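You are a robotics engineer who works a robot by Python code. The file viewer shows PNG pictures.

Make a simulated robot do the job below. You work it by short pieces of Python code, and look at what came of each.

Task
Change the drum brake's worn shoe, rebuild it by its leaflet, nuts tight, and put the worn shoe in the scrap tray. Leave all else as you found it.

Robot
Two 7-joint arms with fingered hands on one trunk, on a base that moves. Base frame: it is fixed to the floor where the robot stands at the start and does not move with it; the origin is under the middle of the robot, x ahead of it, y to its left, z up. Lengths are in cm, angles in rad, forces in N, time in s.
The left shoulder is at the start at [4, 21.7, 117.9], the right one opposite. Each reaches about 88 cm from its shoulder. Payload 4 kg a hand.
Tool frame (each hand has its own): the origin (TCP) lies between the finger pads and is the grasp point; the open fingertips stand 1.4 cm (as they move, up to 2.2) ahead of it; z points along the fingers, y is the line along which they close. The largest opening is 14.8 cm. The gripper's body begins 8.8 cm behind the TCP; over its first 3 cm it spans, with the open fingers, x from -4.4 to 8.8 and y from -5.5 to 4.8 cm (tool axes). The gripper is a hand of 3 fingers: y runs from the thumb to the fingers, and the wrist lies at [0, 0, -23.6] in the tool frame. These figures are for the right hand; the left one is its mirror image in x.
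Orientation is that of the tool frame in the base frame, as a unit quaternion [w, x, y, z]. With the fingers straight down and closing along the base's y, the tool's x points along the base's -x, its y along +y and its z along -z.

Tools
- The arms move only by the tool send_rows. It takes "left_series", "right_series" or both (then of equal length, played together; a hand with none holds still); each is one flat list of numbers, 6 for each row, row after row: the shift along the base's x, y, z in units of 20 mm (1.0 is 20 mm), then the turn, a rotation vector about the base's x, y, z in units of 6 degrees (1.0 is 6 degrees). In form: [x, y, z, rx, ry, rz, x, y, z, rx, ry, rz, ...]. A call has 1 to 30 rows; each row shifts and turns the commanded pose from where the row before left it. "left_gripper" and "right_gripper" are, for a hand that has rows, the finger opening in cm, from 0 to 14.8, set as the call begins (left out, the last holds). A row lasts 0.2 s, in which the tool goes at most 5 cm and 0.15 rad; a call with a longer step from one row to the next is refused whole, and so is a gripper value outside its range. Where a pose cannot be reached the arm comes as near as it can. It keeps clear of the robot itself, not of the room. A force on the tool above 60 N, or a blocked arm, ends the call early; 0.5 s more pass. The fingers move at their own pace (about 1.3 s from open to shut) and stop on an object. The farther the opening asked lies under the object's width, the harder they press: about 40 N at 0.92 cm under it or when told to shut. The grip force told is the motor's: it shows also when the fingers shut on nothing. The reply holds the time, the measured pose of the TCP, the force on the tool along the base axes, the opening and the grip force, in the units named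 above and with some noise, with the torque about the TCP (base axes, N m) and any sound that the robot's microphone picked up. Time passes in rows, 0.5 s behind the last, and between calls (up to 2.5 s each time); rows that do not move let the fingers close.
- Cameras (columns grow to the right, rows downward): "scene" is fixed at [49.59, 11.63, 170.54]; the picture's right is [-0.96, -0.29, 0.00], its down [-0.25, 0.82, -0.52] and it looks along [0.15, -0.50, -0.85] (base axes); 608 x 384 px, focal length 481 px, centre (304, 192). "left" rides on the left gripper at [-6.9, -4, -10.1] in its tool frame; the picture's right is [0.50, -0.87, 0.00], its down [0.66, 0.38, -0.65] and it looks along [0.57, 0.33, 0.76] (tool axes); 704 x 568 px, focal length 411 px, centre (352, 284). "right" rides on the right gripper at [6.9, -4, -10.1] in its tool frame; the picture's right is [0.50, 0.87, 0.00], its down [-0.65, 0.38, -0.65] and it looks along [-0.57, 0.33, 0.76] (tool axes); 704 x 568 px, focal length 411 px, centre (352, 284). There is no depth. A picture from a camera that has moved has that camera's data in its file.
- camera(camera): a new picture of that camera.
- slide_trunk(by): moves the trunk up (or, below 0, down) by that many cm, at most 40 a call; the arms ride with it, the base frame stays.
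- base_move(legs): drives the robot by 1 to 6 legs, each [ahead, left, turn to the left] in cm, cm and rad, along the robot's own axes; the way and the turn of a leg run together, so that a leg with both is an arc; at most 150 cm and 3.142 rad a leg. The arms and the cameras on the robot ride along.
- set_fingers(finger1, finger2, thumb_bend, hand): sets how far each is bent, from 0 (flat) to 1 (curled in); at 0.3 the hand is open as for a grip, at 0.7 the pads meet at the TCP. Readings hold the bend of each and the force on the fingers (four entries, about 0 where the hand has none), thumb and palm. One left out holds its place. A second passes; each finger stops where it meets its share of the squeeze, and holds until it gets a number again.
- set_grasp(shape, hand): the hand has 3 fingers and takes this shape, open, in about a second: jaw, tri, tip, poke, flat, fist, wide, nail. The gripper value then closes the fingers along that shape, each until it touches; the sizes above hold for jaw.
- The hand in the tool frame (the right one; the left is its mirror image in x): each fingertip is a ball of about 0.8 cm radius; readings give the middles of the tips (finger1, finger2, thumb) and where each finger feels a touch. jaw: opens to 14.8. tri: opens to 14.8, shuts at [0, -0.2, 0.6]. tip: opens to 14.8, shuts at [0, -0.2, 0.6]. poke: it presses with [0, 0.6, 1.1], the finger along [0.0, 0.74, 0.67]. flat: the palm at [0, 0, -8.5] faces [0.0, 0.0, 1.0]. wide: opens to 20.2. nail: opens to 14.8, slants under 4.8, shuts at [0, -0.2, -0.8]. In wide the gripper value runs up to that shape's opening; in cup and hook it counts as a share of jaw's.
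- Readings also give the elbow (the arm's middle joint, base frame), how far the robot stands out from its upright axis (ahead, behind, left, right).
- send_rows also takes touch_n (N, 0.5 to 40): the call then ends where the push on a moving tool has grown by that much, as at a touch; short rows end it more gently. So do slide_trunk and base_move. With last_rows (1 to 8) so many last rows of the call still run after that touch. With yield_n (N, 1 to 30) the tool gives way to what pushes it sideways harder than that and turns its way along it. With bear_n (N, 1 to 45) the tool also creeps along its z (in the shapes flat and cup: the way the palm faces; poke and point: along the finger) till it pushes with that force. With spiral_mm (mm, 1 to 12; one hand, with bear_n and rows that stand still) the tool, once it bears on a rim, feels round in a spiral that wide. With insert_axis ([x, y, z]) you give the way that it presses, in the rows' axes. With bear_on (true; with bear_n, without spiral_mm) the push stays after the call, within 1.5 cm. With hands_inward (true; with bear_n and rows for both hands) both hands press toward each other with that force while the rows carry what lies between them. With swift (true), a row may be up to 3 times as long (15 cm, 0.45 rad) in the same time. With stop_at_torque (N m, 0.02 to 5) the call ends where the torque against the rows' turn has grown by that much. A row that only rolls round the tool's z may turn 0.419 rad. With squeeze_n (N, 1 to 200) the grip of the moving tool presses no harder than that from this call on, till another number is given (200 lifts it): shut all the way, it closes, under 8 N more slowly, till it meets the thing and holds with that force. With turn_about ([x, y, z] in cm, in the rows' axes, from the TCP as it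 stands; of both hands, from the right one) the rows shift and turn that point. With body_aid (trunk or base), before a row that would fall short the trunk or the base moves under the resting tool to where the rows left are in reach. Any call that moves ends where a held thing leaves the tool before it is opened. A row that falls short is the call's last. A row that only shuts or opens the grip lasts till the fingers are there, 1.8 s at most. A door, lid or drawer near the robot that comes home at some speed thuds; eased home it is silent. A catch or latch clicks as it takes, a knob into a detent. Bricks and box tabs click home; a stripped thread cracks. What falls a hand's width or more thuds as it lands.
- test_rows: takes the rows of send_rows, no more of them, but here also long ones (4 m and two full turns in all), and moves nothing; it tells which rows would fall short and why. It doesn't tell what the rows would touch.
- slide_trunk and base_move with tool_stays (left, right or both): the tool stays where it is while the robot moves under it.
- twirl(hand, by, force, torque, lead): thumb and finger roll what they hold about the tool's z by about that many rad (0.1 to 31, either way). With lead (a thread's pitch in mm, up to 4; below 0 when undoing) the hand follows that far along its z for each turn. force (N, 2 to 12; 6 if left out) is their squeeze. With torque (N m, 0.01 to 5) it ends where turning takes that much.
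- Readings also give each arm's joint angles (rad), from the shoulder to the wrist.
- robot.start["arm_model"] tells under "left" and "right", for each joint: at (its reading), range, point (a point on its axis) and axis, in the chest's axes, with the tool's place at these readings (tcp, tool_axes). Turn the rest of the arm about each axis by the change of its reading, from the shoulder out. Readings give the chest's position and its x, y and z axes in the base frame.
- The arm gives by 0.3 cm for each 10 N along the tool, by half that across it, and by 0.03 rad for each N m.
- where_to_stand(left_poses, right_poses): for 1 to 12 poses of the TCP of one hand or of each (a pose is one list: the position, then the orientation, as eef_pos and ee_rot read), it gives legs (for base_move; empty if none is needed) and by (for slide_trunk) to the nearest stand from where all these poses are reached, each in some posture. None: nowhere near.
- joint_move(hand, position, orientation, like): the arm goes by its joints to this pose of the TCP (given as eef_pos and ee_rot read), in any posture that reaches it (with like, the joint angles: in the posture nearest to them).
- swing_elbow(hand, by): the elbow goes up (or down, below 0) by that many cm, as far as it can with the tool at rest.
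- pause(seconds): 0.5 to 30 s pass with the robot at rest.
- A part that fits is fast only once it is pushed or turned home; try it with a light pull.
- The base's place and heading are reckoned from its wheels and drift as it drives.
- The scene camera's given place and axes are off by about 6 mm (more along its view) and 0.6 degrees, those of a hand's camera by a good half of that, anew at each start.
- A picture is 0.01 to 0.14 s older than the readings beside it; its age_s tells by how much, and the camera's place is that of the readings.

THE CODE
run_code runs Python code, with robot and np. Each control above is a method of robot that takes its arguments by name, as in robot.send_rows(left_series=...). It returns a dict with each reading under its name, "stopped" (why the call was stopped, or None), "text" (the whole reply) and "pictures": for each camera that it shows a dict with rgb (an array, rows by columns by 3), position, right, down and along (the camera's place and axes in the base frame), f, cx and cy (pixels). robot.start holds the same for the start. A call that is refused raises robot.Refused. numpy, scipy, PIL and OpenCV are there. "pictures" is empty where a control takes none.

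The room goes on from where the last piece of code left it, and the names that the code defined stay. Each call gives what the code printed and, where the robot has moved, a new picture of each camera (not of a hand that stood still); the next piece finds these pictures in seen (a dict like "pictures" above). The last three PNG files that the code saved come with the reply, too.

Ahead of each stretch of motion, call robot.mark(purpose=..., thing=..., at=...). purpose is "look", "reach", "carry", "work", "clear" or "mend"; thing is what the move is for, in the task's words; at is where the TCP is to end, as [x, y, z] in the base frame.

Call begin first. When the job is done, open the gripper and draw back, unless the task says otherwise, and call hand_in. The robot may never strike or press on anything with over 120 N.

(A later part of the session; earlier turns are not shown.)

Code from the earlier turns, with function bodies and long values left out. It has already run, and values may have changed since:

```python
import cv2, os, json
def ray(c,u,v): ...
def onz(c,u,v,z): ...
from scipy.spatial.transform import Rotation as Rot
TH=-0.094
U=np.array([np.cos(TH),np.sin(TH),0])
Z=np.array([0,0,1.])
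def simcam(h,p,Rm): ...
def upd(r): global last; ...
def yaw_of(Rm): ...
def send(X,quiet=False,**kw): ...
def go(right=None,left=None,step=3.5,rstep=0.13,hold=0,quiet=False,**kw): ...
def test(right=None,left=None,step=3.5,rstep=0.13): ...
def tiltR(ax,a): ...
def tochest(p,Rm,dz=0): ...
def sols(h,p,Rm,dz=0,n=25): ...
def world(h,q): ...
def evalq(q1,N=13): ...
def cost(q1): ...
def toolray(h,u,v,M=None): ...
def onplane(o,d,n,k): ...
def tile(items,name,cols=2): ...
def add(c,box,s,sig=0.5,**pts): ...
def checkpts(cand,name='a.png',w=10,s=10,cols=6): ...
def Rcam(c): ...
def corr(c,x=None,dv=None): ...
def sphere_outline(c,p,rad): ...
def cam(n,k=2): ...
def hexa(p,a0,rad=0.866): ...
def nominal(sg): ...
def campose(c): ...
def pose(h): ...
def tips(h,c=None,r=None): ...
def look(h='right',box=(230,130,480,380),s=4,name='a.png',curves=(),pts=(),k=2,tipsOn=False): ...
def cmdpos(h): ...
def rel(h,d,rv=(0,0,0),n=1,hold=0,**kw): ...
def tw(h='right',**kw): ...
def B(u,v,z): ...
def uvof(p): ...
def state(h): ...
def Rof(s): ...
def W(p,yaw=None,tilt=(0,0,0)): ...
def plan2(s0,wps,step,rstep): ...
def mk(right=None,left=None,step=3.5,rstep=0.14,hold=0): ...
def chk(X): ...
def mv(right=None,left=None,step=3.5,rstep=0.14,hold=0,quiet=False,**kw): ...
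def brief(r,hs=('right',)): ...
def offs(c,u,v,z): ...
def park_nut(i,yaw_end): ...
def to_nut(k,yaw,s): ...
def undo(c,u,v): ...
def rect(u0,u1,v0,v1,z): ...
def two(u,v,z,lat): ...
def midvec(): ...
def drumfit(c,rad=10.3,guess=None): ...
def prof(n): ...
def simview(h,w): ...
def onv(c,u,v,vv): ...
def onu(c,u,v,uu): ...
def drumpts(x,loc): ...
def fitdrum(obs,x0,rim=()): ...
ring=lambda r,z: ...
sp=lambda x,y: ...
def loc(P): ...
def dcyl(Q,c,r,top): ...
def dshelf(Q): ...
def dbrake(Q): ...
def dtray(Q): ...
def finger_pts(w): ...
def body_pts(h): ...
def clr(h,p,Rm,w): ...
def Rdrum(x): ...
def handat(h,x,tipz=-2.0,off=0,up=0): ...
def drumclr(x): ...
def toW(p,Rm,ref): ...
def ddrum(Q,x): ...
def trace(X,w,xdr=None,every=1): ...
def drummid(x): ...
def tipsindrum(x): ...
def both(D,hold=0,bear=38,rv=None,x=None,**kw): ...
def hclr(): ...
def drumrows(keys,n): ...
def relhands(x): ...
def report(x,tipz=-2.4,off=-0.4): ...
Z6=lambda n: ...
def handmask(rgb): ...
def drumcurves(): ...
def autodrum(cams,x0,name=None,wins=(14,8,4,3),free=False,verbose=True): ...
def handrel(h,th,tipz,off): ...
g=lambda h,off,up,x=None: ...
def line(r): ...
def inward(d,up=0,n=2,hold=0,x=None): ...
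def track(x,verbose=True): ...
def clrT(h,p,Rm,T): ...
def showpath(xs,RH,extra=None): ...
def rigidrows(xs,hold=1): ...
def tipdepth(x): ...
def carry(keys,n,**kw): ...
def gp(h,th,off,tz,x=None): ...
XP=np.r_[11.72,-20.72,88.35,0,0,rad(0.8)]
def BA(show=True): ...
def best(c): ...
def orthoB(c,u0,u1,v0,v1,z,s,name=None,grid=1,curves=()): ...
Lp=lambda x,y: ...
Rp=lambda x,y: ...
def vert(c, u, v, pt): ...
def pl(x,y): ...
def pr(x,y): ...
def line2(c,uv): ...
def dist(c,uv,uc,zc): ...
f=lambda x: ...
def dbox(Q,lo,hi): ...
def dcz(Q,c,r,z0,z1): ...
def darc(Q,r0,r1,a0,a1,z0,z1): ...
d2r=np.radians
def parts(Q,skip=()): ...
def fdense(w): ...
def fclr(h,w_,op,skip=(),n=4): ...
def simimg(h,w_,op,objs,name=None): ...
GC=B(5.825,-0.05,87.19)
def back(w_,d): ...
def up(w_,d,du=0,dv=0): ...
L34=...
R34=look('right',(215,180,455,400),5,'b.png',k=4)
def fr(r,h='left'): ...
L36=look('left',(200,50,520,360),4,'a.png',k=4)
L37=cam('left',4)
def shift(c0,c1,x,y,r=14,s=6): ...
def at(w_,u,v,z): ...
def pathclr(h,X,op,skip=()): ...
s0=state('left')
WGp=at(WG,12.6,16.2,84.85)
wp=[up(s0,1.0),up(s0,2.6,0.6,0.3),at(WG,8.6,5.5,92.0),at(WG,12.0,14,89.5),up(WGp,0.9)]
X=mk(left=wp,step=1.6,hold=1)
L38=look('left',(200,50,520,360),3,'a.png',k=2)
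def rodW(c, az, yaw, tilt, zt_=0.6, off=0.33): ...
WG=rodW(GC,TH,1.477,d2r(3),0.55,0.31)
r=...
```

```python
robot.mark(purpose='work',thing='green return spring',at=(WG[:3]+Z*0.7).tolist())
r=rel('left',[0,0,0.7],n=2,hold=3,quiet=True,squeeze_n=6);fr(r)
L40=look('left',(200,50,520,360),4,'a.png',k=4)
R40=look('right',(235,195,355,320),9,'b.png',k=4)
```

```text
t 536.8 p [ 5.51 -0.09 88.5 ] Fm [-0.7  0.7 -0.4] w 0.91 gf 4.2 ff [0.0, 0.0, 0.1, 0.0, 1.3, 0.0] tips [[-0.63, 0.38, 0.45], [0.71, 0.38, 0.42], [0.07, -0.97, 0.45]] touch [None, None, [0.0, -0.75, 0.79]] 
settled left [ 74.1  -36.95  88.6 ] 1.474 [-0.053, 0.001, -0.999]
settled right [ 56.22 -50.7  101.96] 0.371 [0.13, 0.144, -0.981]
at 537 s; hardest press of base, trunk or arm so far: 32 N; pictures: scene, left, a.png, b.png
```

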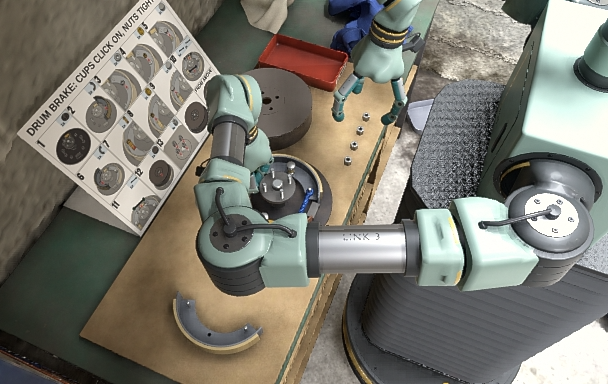

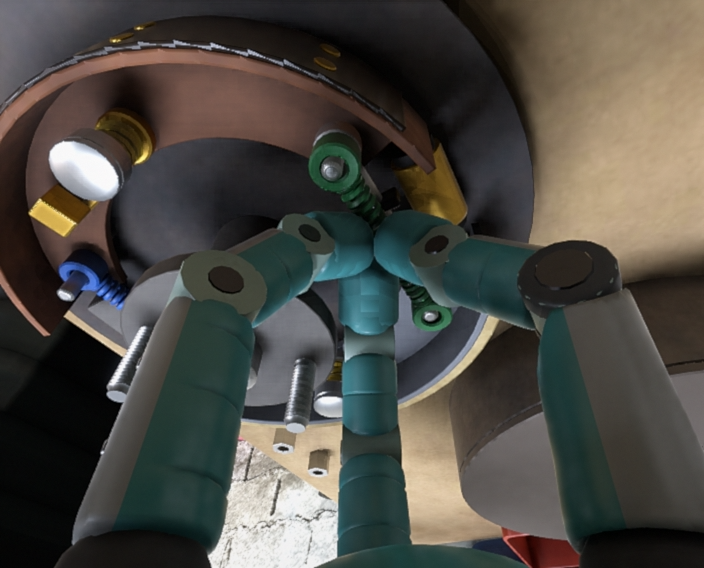

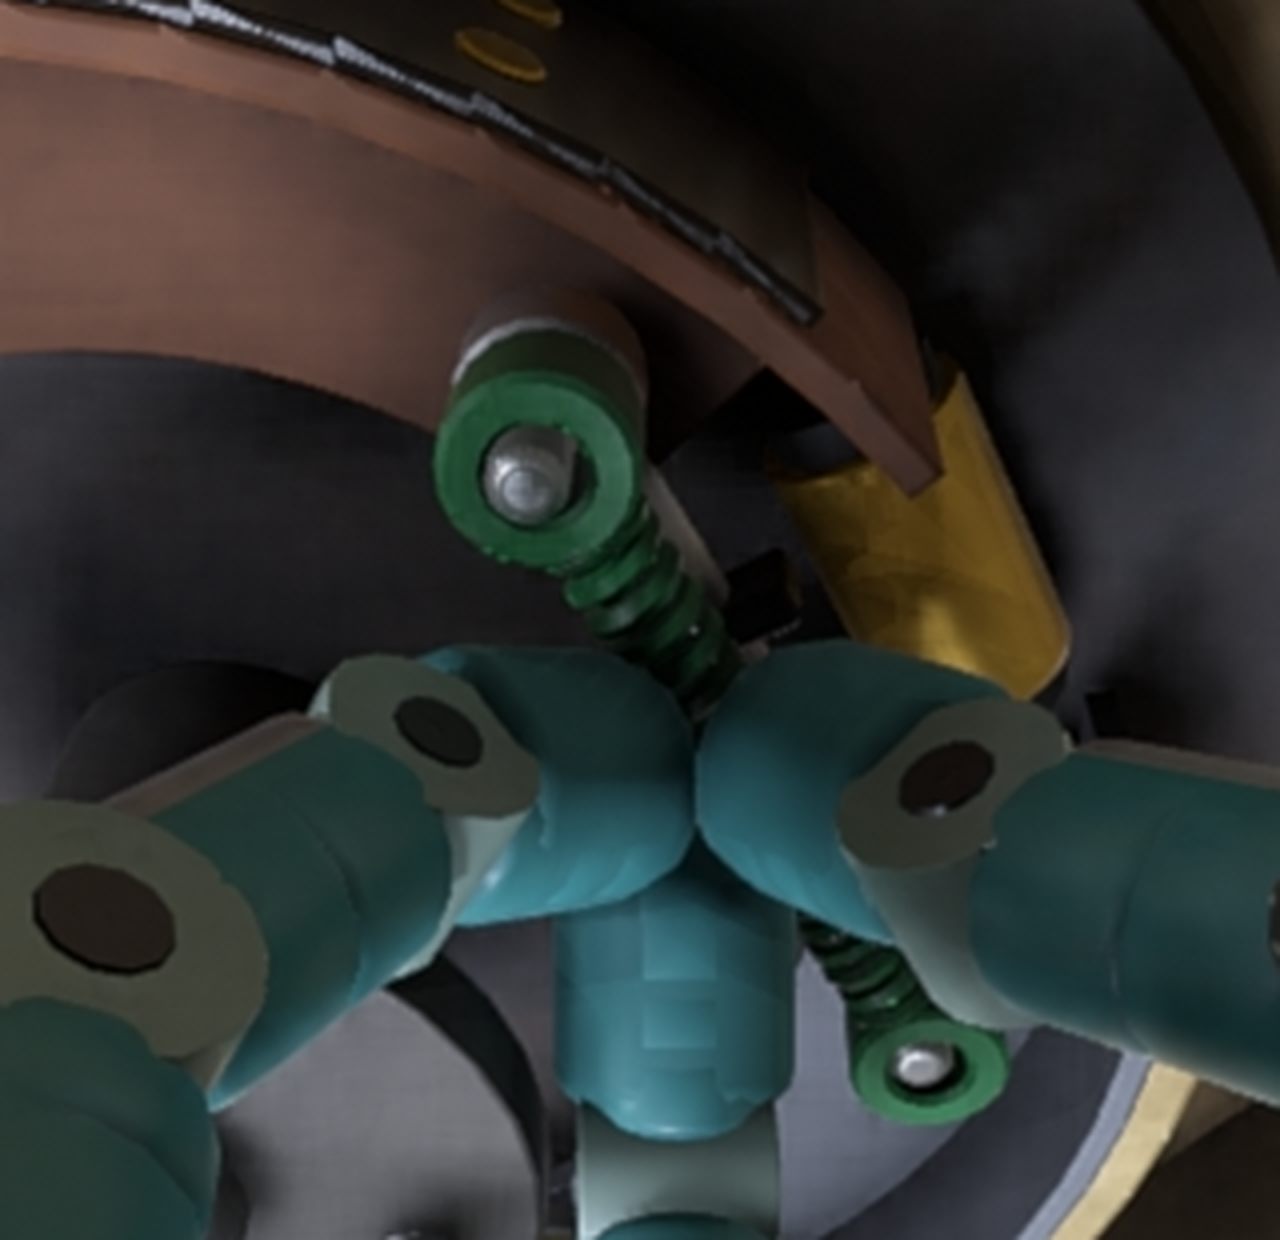

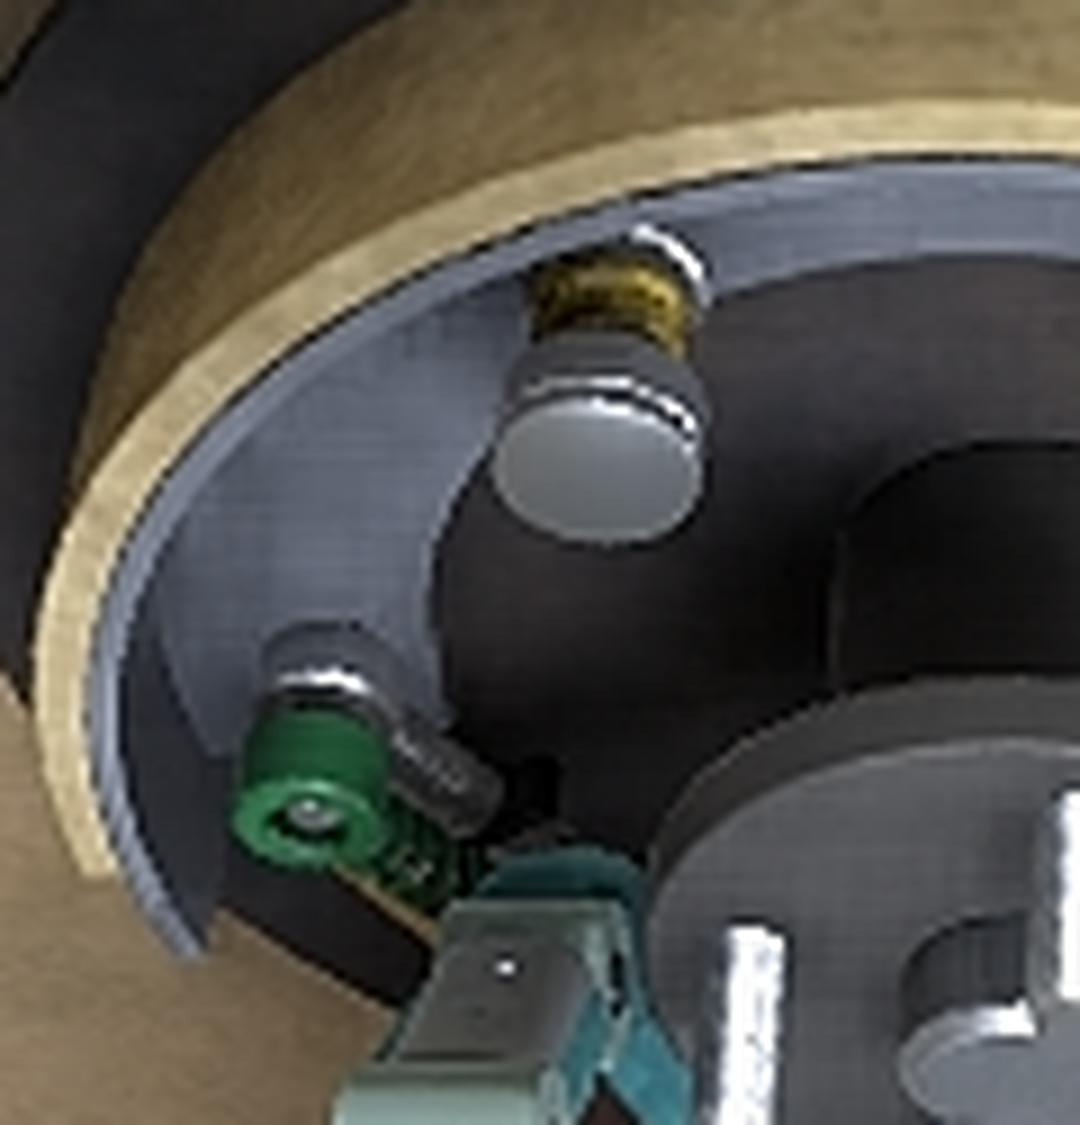

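```python
robot.mark(purpose='mend',thing='green return spring',at=up(WG,6.5,0.6)[:3].tolist())
r=mv(left=[up(WG,2.5,0.1),up(WG,6.5,0.6)],step=2,left_gripper=2.3,quiet=True);fr(r)
r=upd(robot.set_grasp(shape='nail',hand='left'));fr(r);print([l for l in r['text'].split('\n') if l.split(':')[0] not in robot.start])
r=mv(left=[up(WG,4.0,0.3)],step=0.6,hold=1,left_gripper=2.3,squeeze_n=5,quiet=True);fr(r);print(r['left_bend'])
L41=look('left',(150,50,600,450),3,'a.png',k=4,tipsOn=True)
R41=look('right',(200,180,455,450),4.5,'b.png',k=4)
```

```text
t 538.3 p [ 5.99 -0.09 94.41] Fm [-0.1  0.3  0.7] w 2.23 gf 0.2 ff [0.0, 0.0, 0.1, 0.1, 0.0, 0.1] tips [[-1.72, 1.03, 0.61], [1.64, 0.95, 0.54], [0.0, -1.99, 0.61]] touch None 
t 539.2 p [ 6.01 -0.1  94.38] Fm [-0.9 -0.2  0.1] w 14.04 gf 0.0 ff [0.0, 0.0, 0.1, 0.1, 0.0, 0.0] tips [[-6.97, 3.99, 0.61], [6.89, 3.97, 0.67], [-0.01, -8.02, 0.59]] touch None 
['hardest press of base, trunk or arm so far: 32 N', 'stops so far: 1, the hardest at 89 N']
t 541.2 p [ 5.73  0.06 91.8 ] Fm [-0.1 -0.2  0.3] w 4.48 gf 0.0 ff [0.0, 0.0, 0.1, 0.1, 0.0, 0.1] tips [[-2.05, 1.21, -0.77], [2.12, 1.23, -0.78], [0.01, -3.18, -0.55]] touch None 
[0.66, 0.66, 0.45]
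settled left [ 74.3  -37.    91.77] 1.481 [-0.05, 0.008, -0.999]
settled right [ 56.22 -50.7  101.96] 0.371 [0.13, 0.145, -0.981]
at 541 s; hardest press of base, trunk or arm so far: 32 N; pictures: scene, left, a.png, b.png
```

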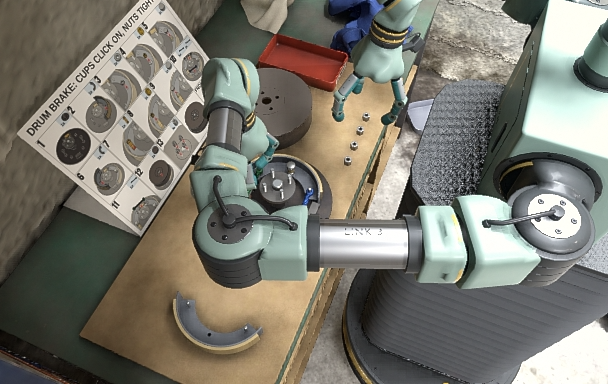

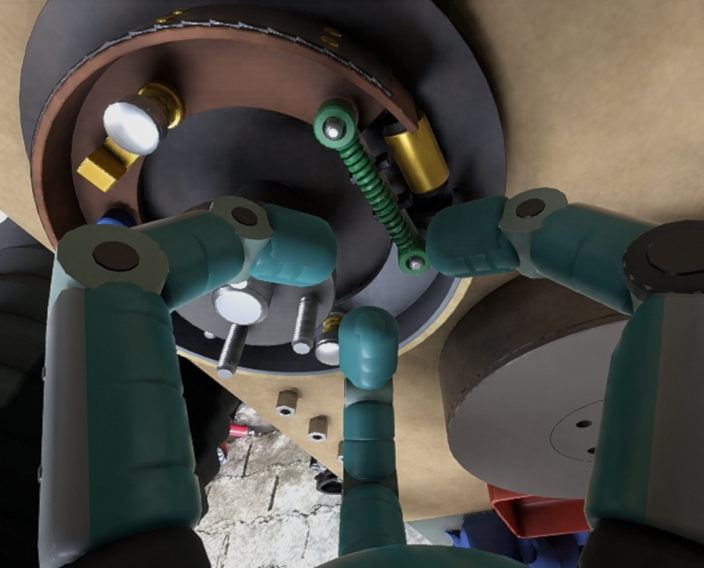

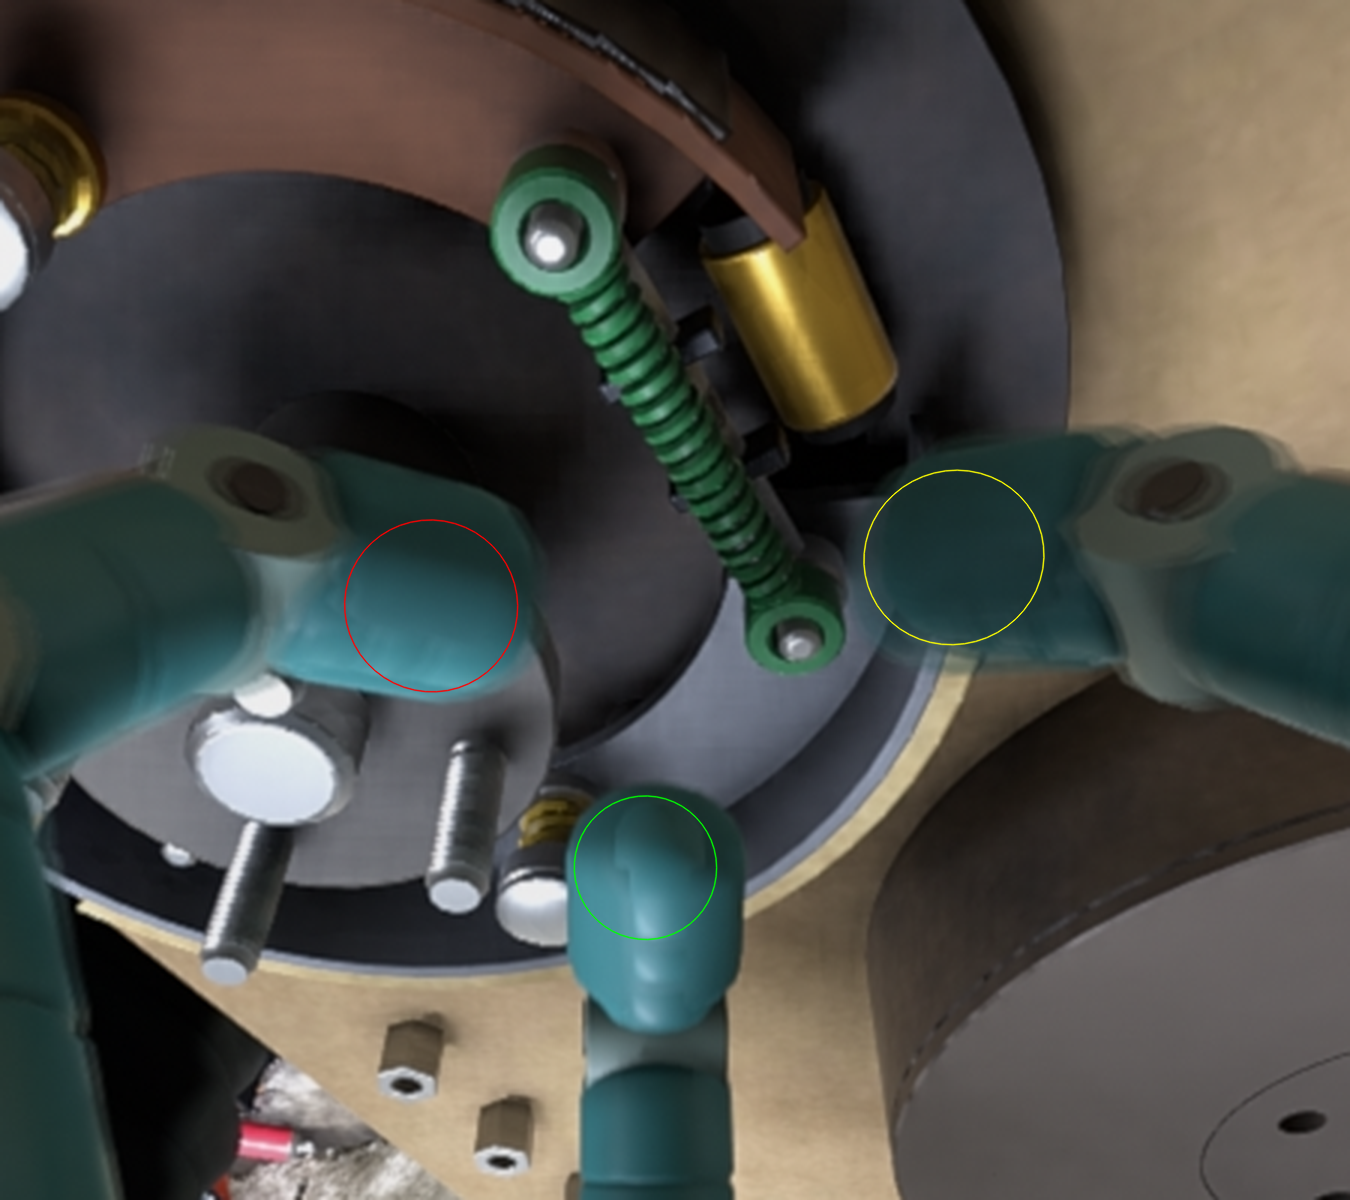

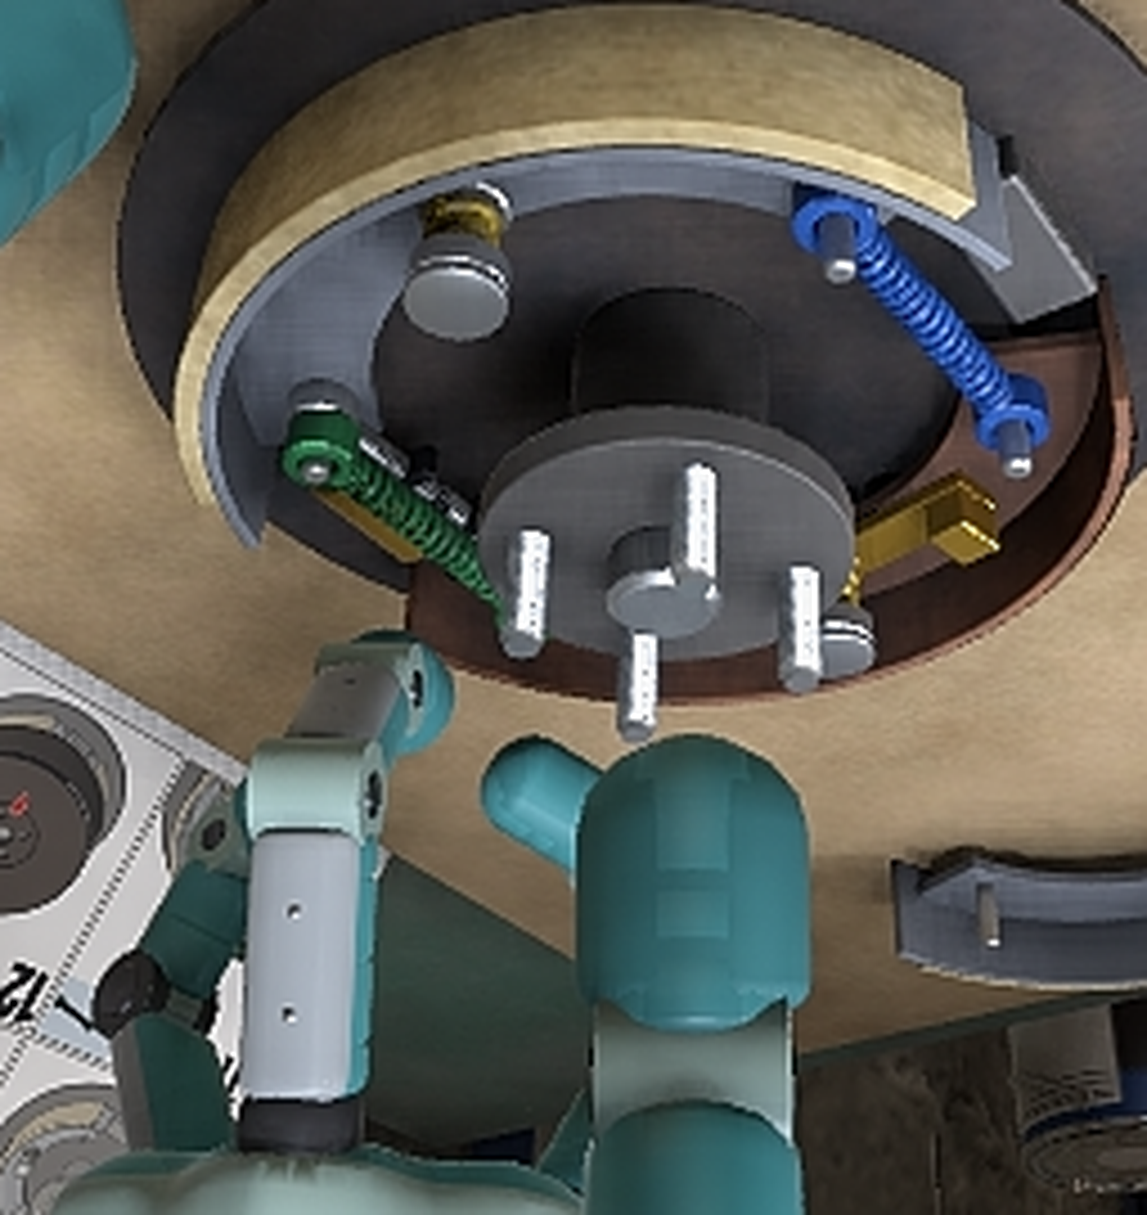

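```python
r=upd(robot.pause(seconds=0.6));fr(r);print(r['left_bend'])
L41=look('left',(150,120,600,420),3,'a.png',k=4,tipsOn=True)
R41=look('right',(200,280,400,420),6,'b.png',k=4)
print(robot.start['text'][:6000])
```

```text
t 542.1 p [ 5.74  0.04 91.82] Fm [ 0.  -0.  -0.1] w 2.38 gf 0.0 ff [0.0, 0.0, 0.0, 0.0, 0.0, 0.0] tips [[-1.42, 0.86, -0.89], [1.62, 0.9, -0.82], [-0.01, -2.01, -0.89]] touch None 
[0.7, 0.7, 0.56]
settled left [ 74.3  -37.01  91.78] 1.48 [-0.05, 0.008, -0.999]
settled right [ 56.22 -50.7  101.96] 0.371 [0.13, 0.144, -0.981]
time_s: 0.0
left_eef_pos: [45.23, -2.03, 111.03]
left_ee_rot: [0.0, 0.001, 1.0, 0.001]
left_force: [0.2, 0.4, -0.4]
left_wrist_torque: [0.0, 0.02, -0.01]
left_grip_width: 14.78
left_gripper_force: 0.0
left_shape: jaw
left_bend: [0.3, 0.3, 0.3]
left_finger forces: [0.0, 0.0, 0.1, 0.0, 0.0, 0.1]
left_fingertips: [[-7.04, 4.11, 0.58], [7.12, 4.06, 0.62], [0.02, -8.23, 0.58]]
left_joint angles: [1.88, 0.171, -1.449, 1.578, -2.014, 2.157, -0.869]
left_elbow: [38.85, 24.98, 129.42]
right_eef_pos: [37.08, -36.79, 109.01]
right_ee_rot: [-0.001, 0.0, 1.0, 0.001]
right_force: [0.7, -0.7, 0.3]
right_wrist_torque: [0.01, -0.01, 0.02]
right_grip_width: 14.8
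right_gripper_force: 0.1
right_shape: jaw
right_bend: [0.3, 0.3, 0.3]
right_finger forces: [0.0, 0.0, 0.1, 0.0, 0.0, 0.0]
right_fingertips: [[7.18, 4.09, 0.55], [-7.11, 4.11, 0.62], [-0.03, -8.27, 0.64]]
right_joint angles: [-0.229, 2.335, 0.194, 2.065, -1.316, 1.37, 1.709]
right_elbow: [12.63, -47.66, 142.6]
trunk travel left (down, up): [-35.0, 15.6]
robot x, y, heading: [0.16, 0.14, 0.001]
stands out: [54.7, 27.6, 30.7, 55.9]
chest position: [0.49, -0.22, 117.92]
chest axes: [[1.0, 0.0, -0.0039], [0.0, 1.0, 0.0016], [0.0039, -0.0016, 1.0]]
at 542 s; hardest press of base, trunk or arm so far: 32 N; pictures: scene, left, a.png, b.png
```

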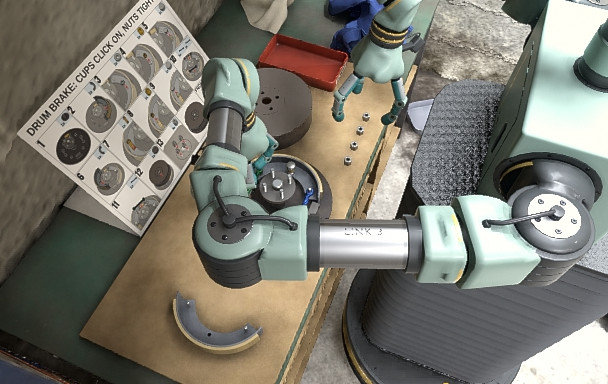

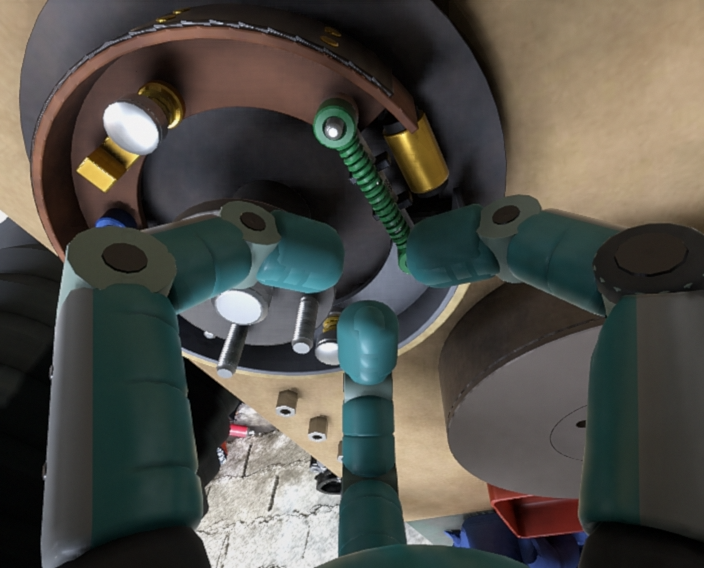

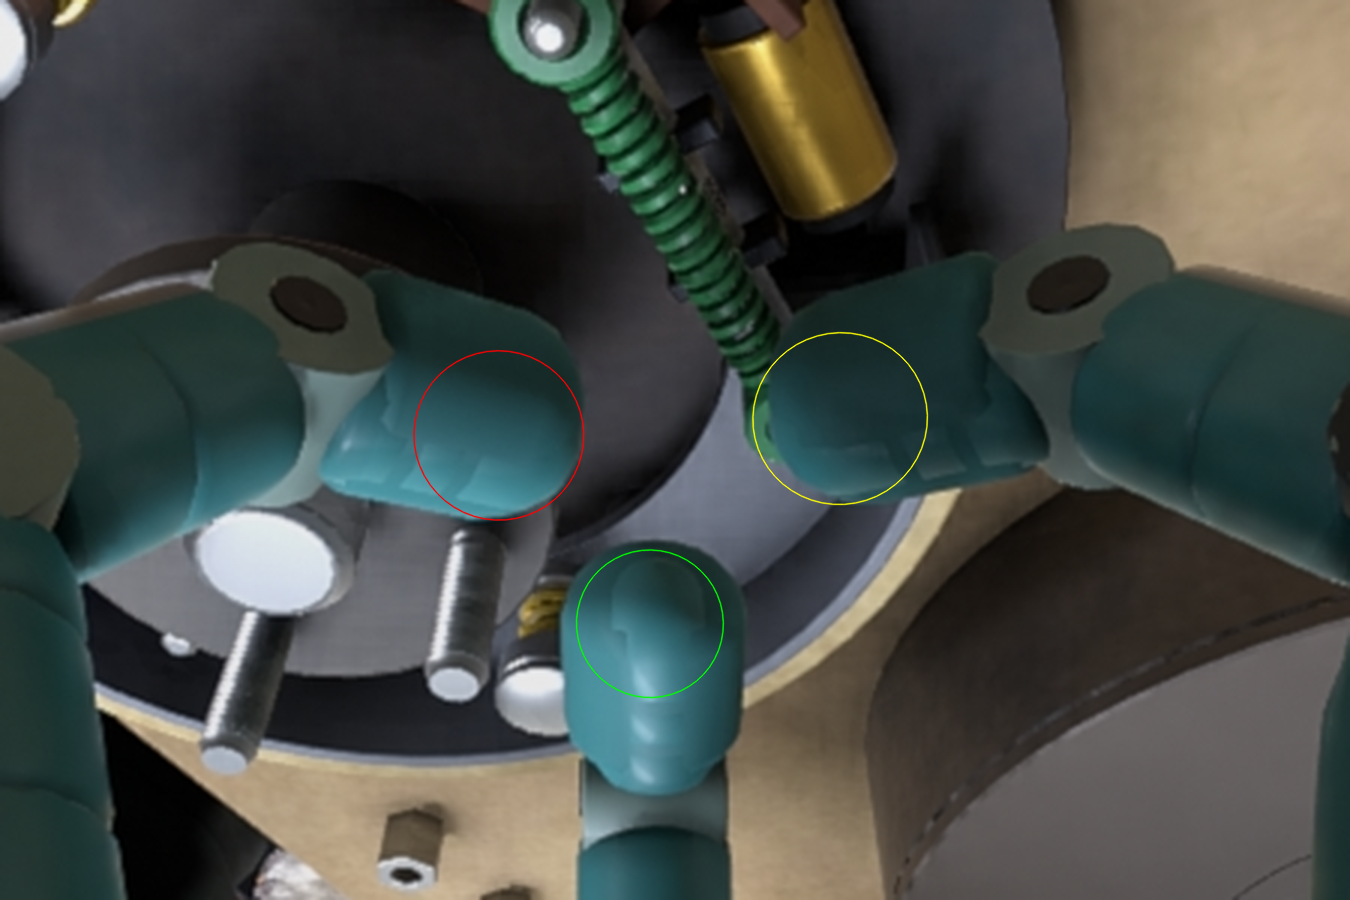

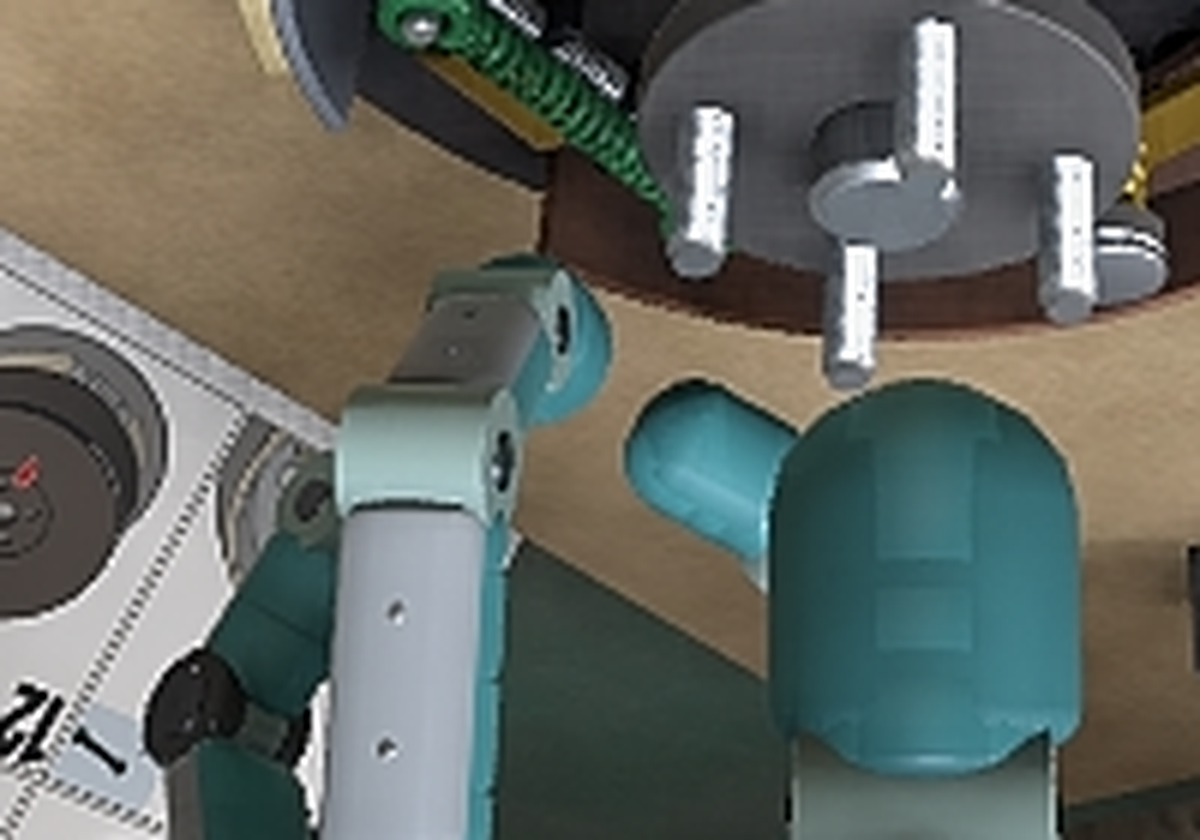

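```python
def intool(c,u,v,axis,val):
    p,Rm=campose(c);o,d=ray(corr(c),u,v);o=Rm.T@(o-p);d=Rm.T@d;return o+d*(val-o[axis])/d[axis]
print('thumb distal',intool(L41,506,214,0,-0.85),'mid',intool(L41,650,252,0,-1.0))
print('jaw: distal',intool(L34,470,228,0,-0.85),'mid',intool(L34,603,263,0,-1.0))
print(uvof(onz(corr(L41),150+557/3,50+232/3,87.59)),uvof(onz(corr(L41),150+795/3,50+638/3,87.59)),uvof(onz(corr(R41),200+317/4.5,180+465/4.5,87.59)))
print(uvof(onz(corr(L34),200+540/4,90+171/4,87.59)),uvof(onz(corr(L34),200+890/4,90+753/4,87.59)),uvof(onz(corr(R34),215+285/5,180+519/5,87.59)))
orthoB(corr(L41),2,10,-6,10,87.59,80,'a.png')
```

```text
thumb distal [-0.85 -4.25 -1.51] mid [-1.   -5.98 -4.38]
jaw: distal [-0.85 -3.37 -1.44] mid [-1.   -5.29 -4.24]
[ 6.    2.95 87.59] [ 5.96 -3.79 87.59] [ 5.78 -3.84 87.59]
[ 5.88  3.06 87.59] [ 5.84 -3.66 87.59] [ 5.7  -3.73 87.59]
at 542 s; hardest press of base, trunk or arm so far: 32 N; pictures: a.png
```

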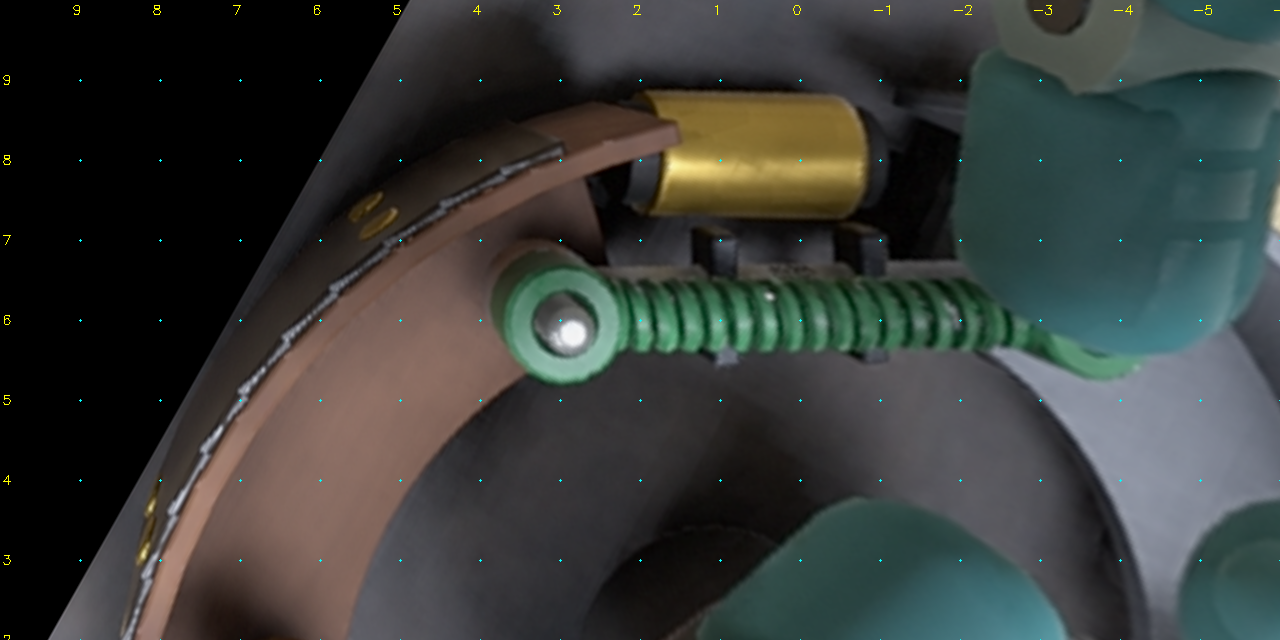

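```python
SHAPE={'left':'nail'}
_fp=finger_pts
def nail_pts(w):
    rt=w/2+0.8
    pr=np.array([[rt+.1,-0.72,0.95],[rt+1.15,-1.1,1.05],[rt+2.25,-1.5,1.0],[rt+3.1,-2.95,1.0],[rt+4.0,-4.4,1.15],[(rt+4+4.2)/2,-6.7,1.15]])
    return np.array([[r*np.cos(a),r*np.sin(a),z,k] for a in np.radians([30,150,270]) for r,z,k in pr])
def fdense(w):
    F=(nail_pts(-w) if w<0 else _fp(w)).reshape(3,6,4);t=np.linspace(0,5,21)
    return np.array([[np.interp(t,np.arange(6),f[:,j]) for j in range(4)] for f in F]).transpose(0,2,1).reshape(-1,4)
WG=W(B(5.60,-0.2,86.85),1.477)
print([fclr('left',back(WG,d),-2.9) for d in (0,1.5,3)])
robot.mark(purpose='mend',thing='green return spring',at=WG[:3].tolist())
r=mv(left=[up(WG,2.2),WG],step=0.8,hold=1,touch_n=3,left_gripper=2.9,quiet=True);fr(r)
L42=look('left',(200,50,520,360),4,'b.png',k=4)
if not r['stopped']:
    r=rel('left',[0,0,0],hold=2,left_gripper=0,squeeze_n=5,quiet=True);fr(r)
L43=look('left',(200,50,520,360),4,'a.png',k=4,tipsOn=True)
```

```text
[[('flange', 0.45), ('wcyl', 0.54), ('pins', 0.59), ('webR', 0.75)], [('flange', 0.14), ('studs', 0.81), ('pins', 1.13), ('rimL', 1.31)], [('flange', 0.48), ('studs', 0.81), ('pins', 2.27), ('rimL', 2.28)]]
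t 544.7 p [ 5.68 -0.22 86.79] Fm [0.4 0.2 0.1] w 2.86 gf 0.0 ff [0.1, 0.0, 0.0, 0.0, 0.0, 0.0] tips [[-2.02, 1.11, -0.83], [1.85, 1.12, -0.73], [0.09, -2.31, -0.8]] touch None 
settled left [ 74.21 -37.25  86.8 ] 1.472 [-0.006, -0.003, -1.0]
t 546.6 p [ 5.61 -0.46 86.83] Fm [-1.7 -0.1  0.7] w 0.5 gf 5.0 ff [6.4, 6.8, 0.1, 0.0, 5.1, 0.0] tips [[-0.7, 0.6, -0.63], [0.54, 0.57, -0.7], [0.01, -1.48, -0.77]] touch [[-0.45, 0.26, -0.32], [0.24, 0.22, -0.36], [0.22, -0.76, -0.39]] 
settled left [ 74.14 -37.26  86.87] 1.474 [-0.007, -0.003, -1.0]
at 547 s; hardest press of base, trunk or arm so far: 32 N; pictures: scene, left, b.png, a.png
```

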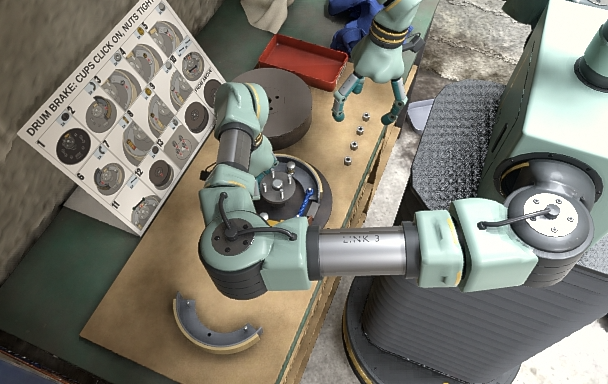

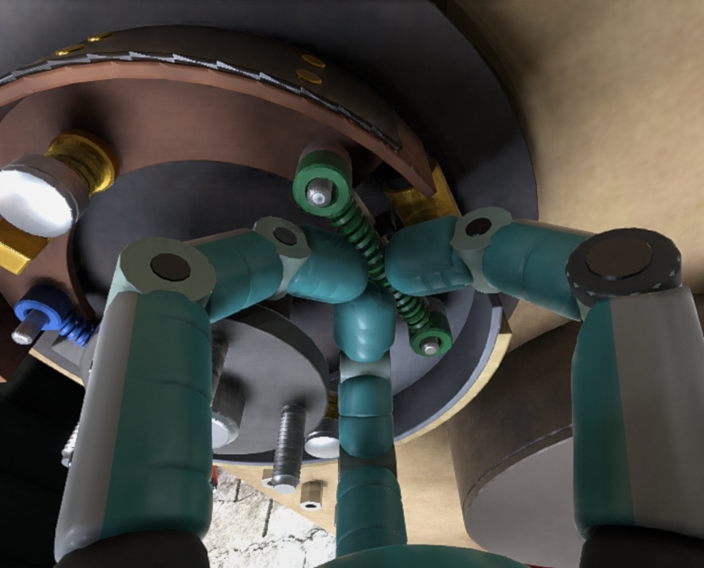

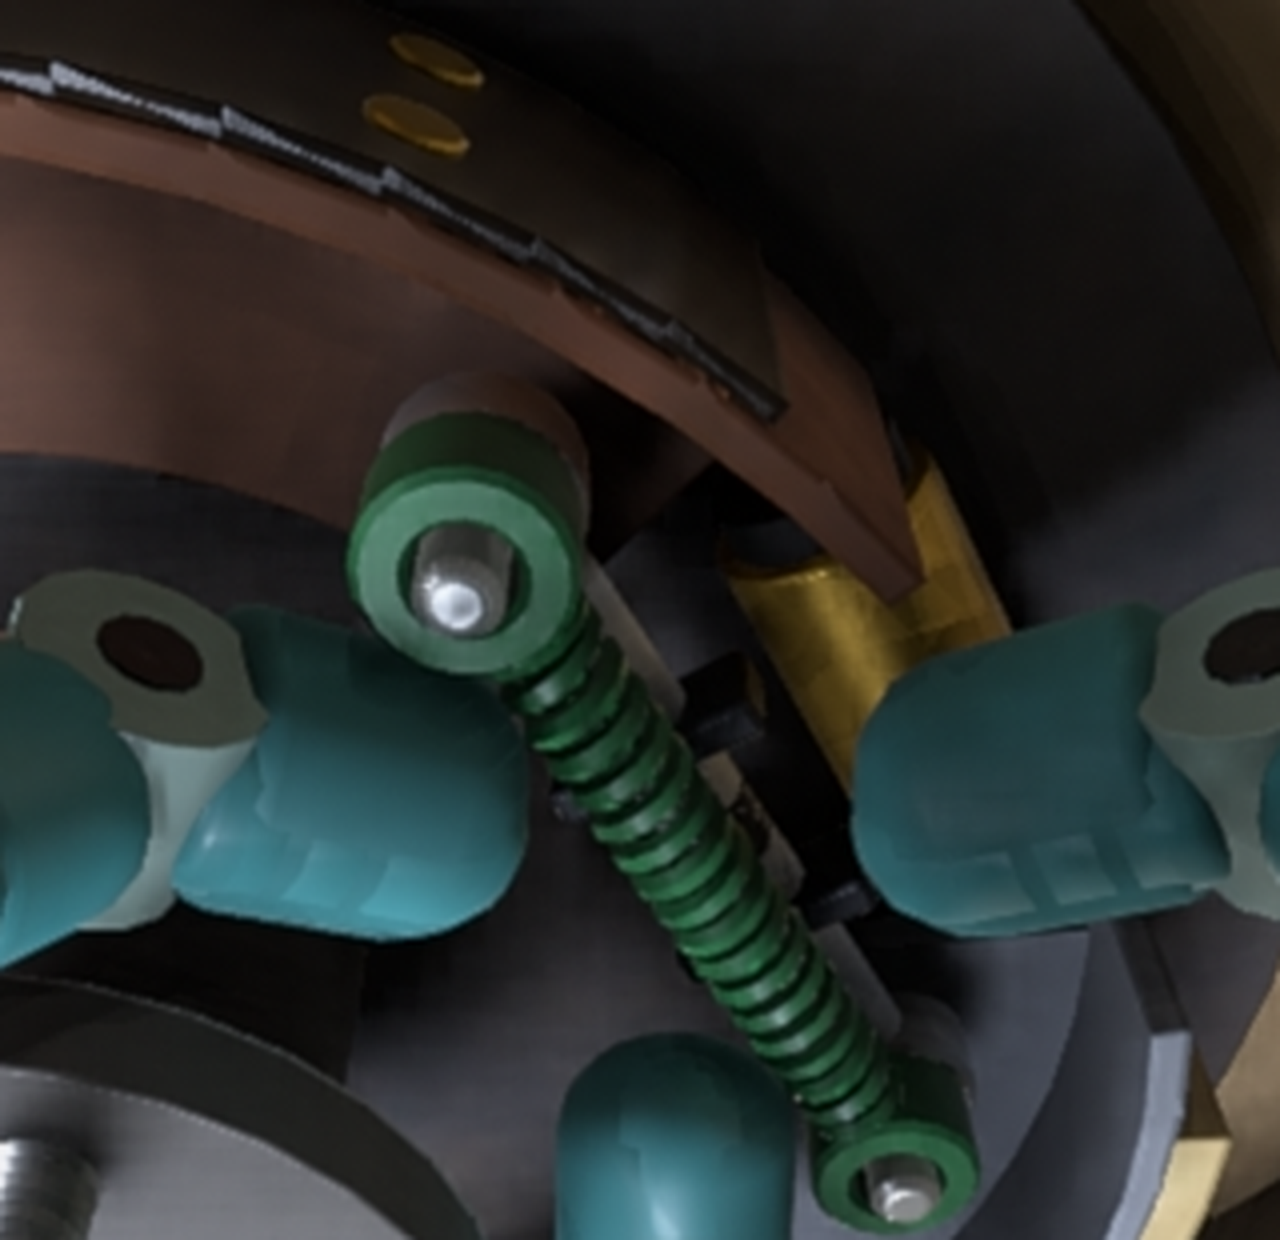

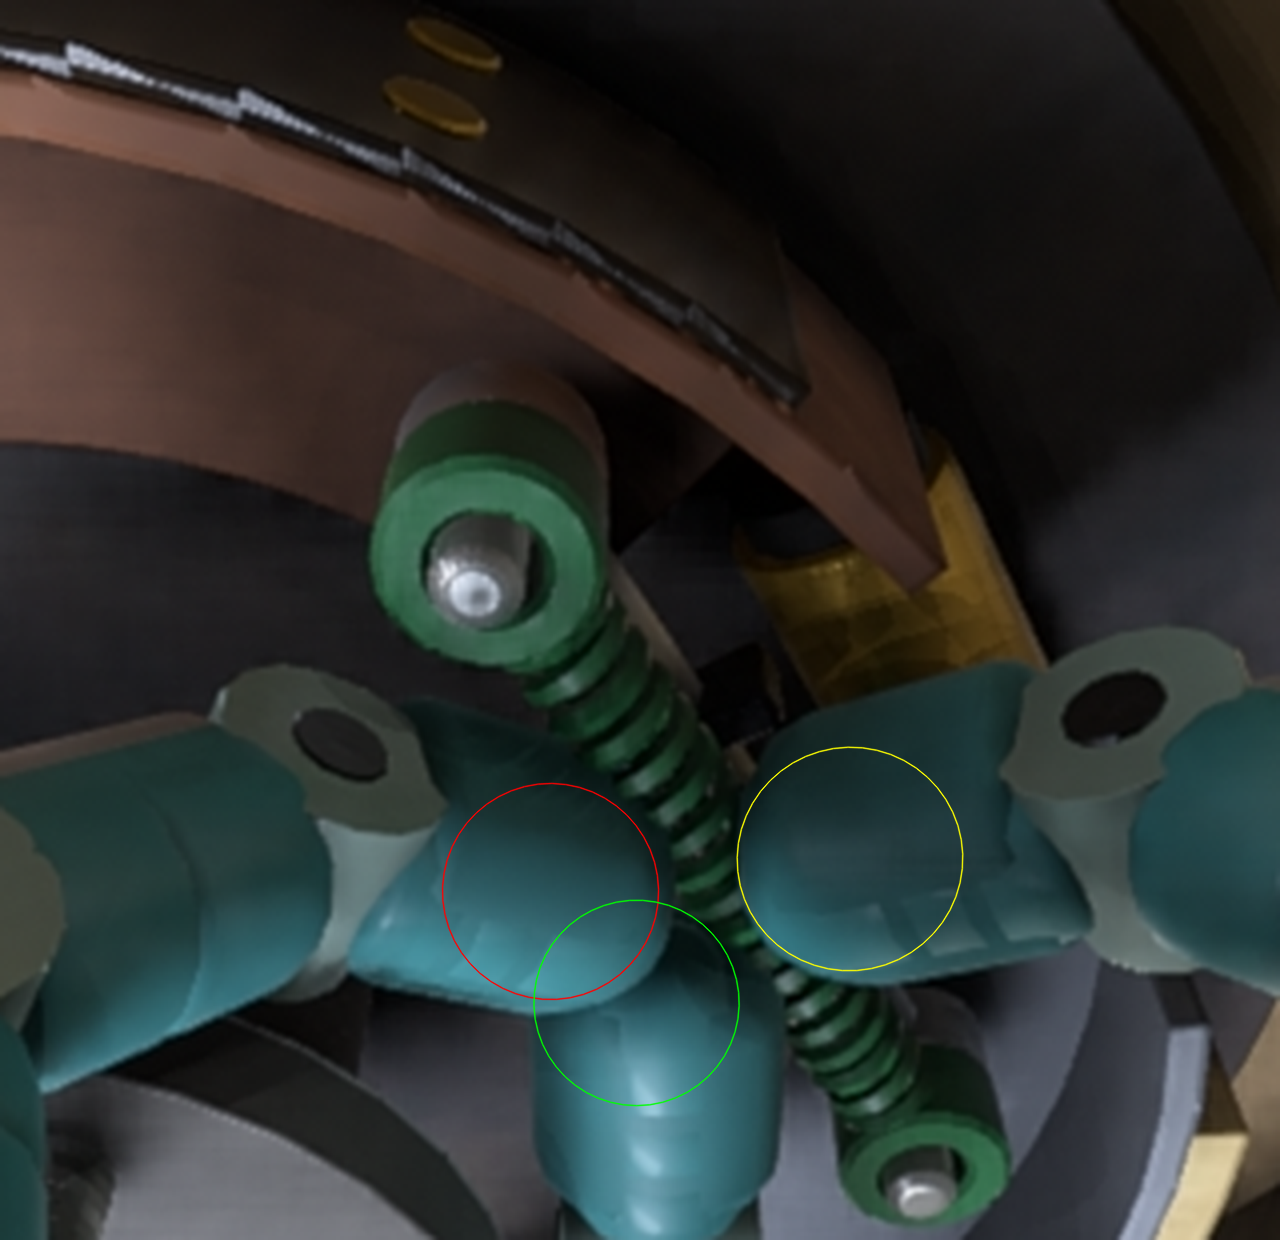

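```python
robot.mark(purpose='work',thing='green return spring',at=(WG[:3]+Z*0.8).tolist())
r=rel('left',[0.05*U[0],0.05*U[1],0.8],n=2,hold=3,quiet=True);fr(r)
L44=look('left',(200,50,520,380),3.5,'a.png',k=4)
R44=look('right',(235,195,355,320),8,'b.png',k=4)
print(shift(L43,L44,322,191,22,10),shift(L43,L44,431,343,14,10))
```

```text
t 547.7 p [ 5.53 -0.28 87.45] Fm [-2.6  0.  -0.8] w 0.49 gf 5.2 ff [6.2, 6.7, 0.1, 0.1, 5.1, 0.0] tips [[-0.7, 0.6, -0.63], [0.54, 0.57, -0.7], [0.01, -1.48, -0.77]] touch [[-0.36, 0.2, -0.32], [0.24, 0.16, -0.28], [0.25, -0.87, -0.44]] 
settled left [ 74.05 -37.28  87.55] 1.472 [-0.005, -0.001, -1.0]
settled right [ 56.21 -50.7  101.96] 0.371 [0.13, 0.144, -0.981]
(np.float64(5.5), np.float64(-10.0), 0.326) (np.float64(-7.0), np.float64(5.25), 0.336)
at 548 s; hardest press of base, trunk or arm so far: 32 N; pictures: scene, left, a.png, b.png
```

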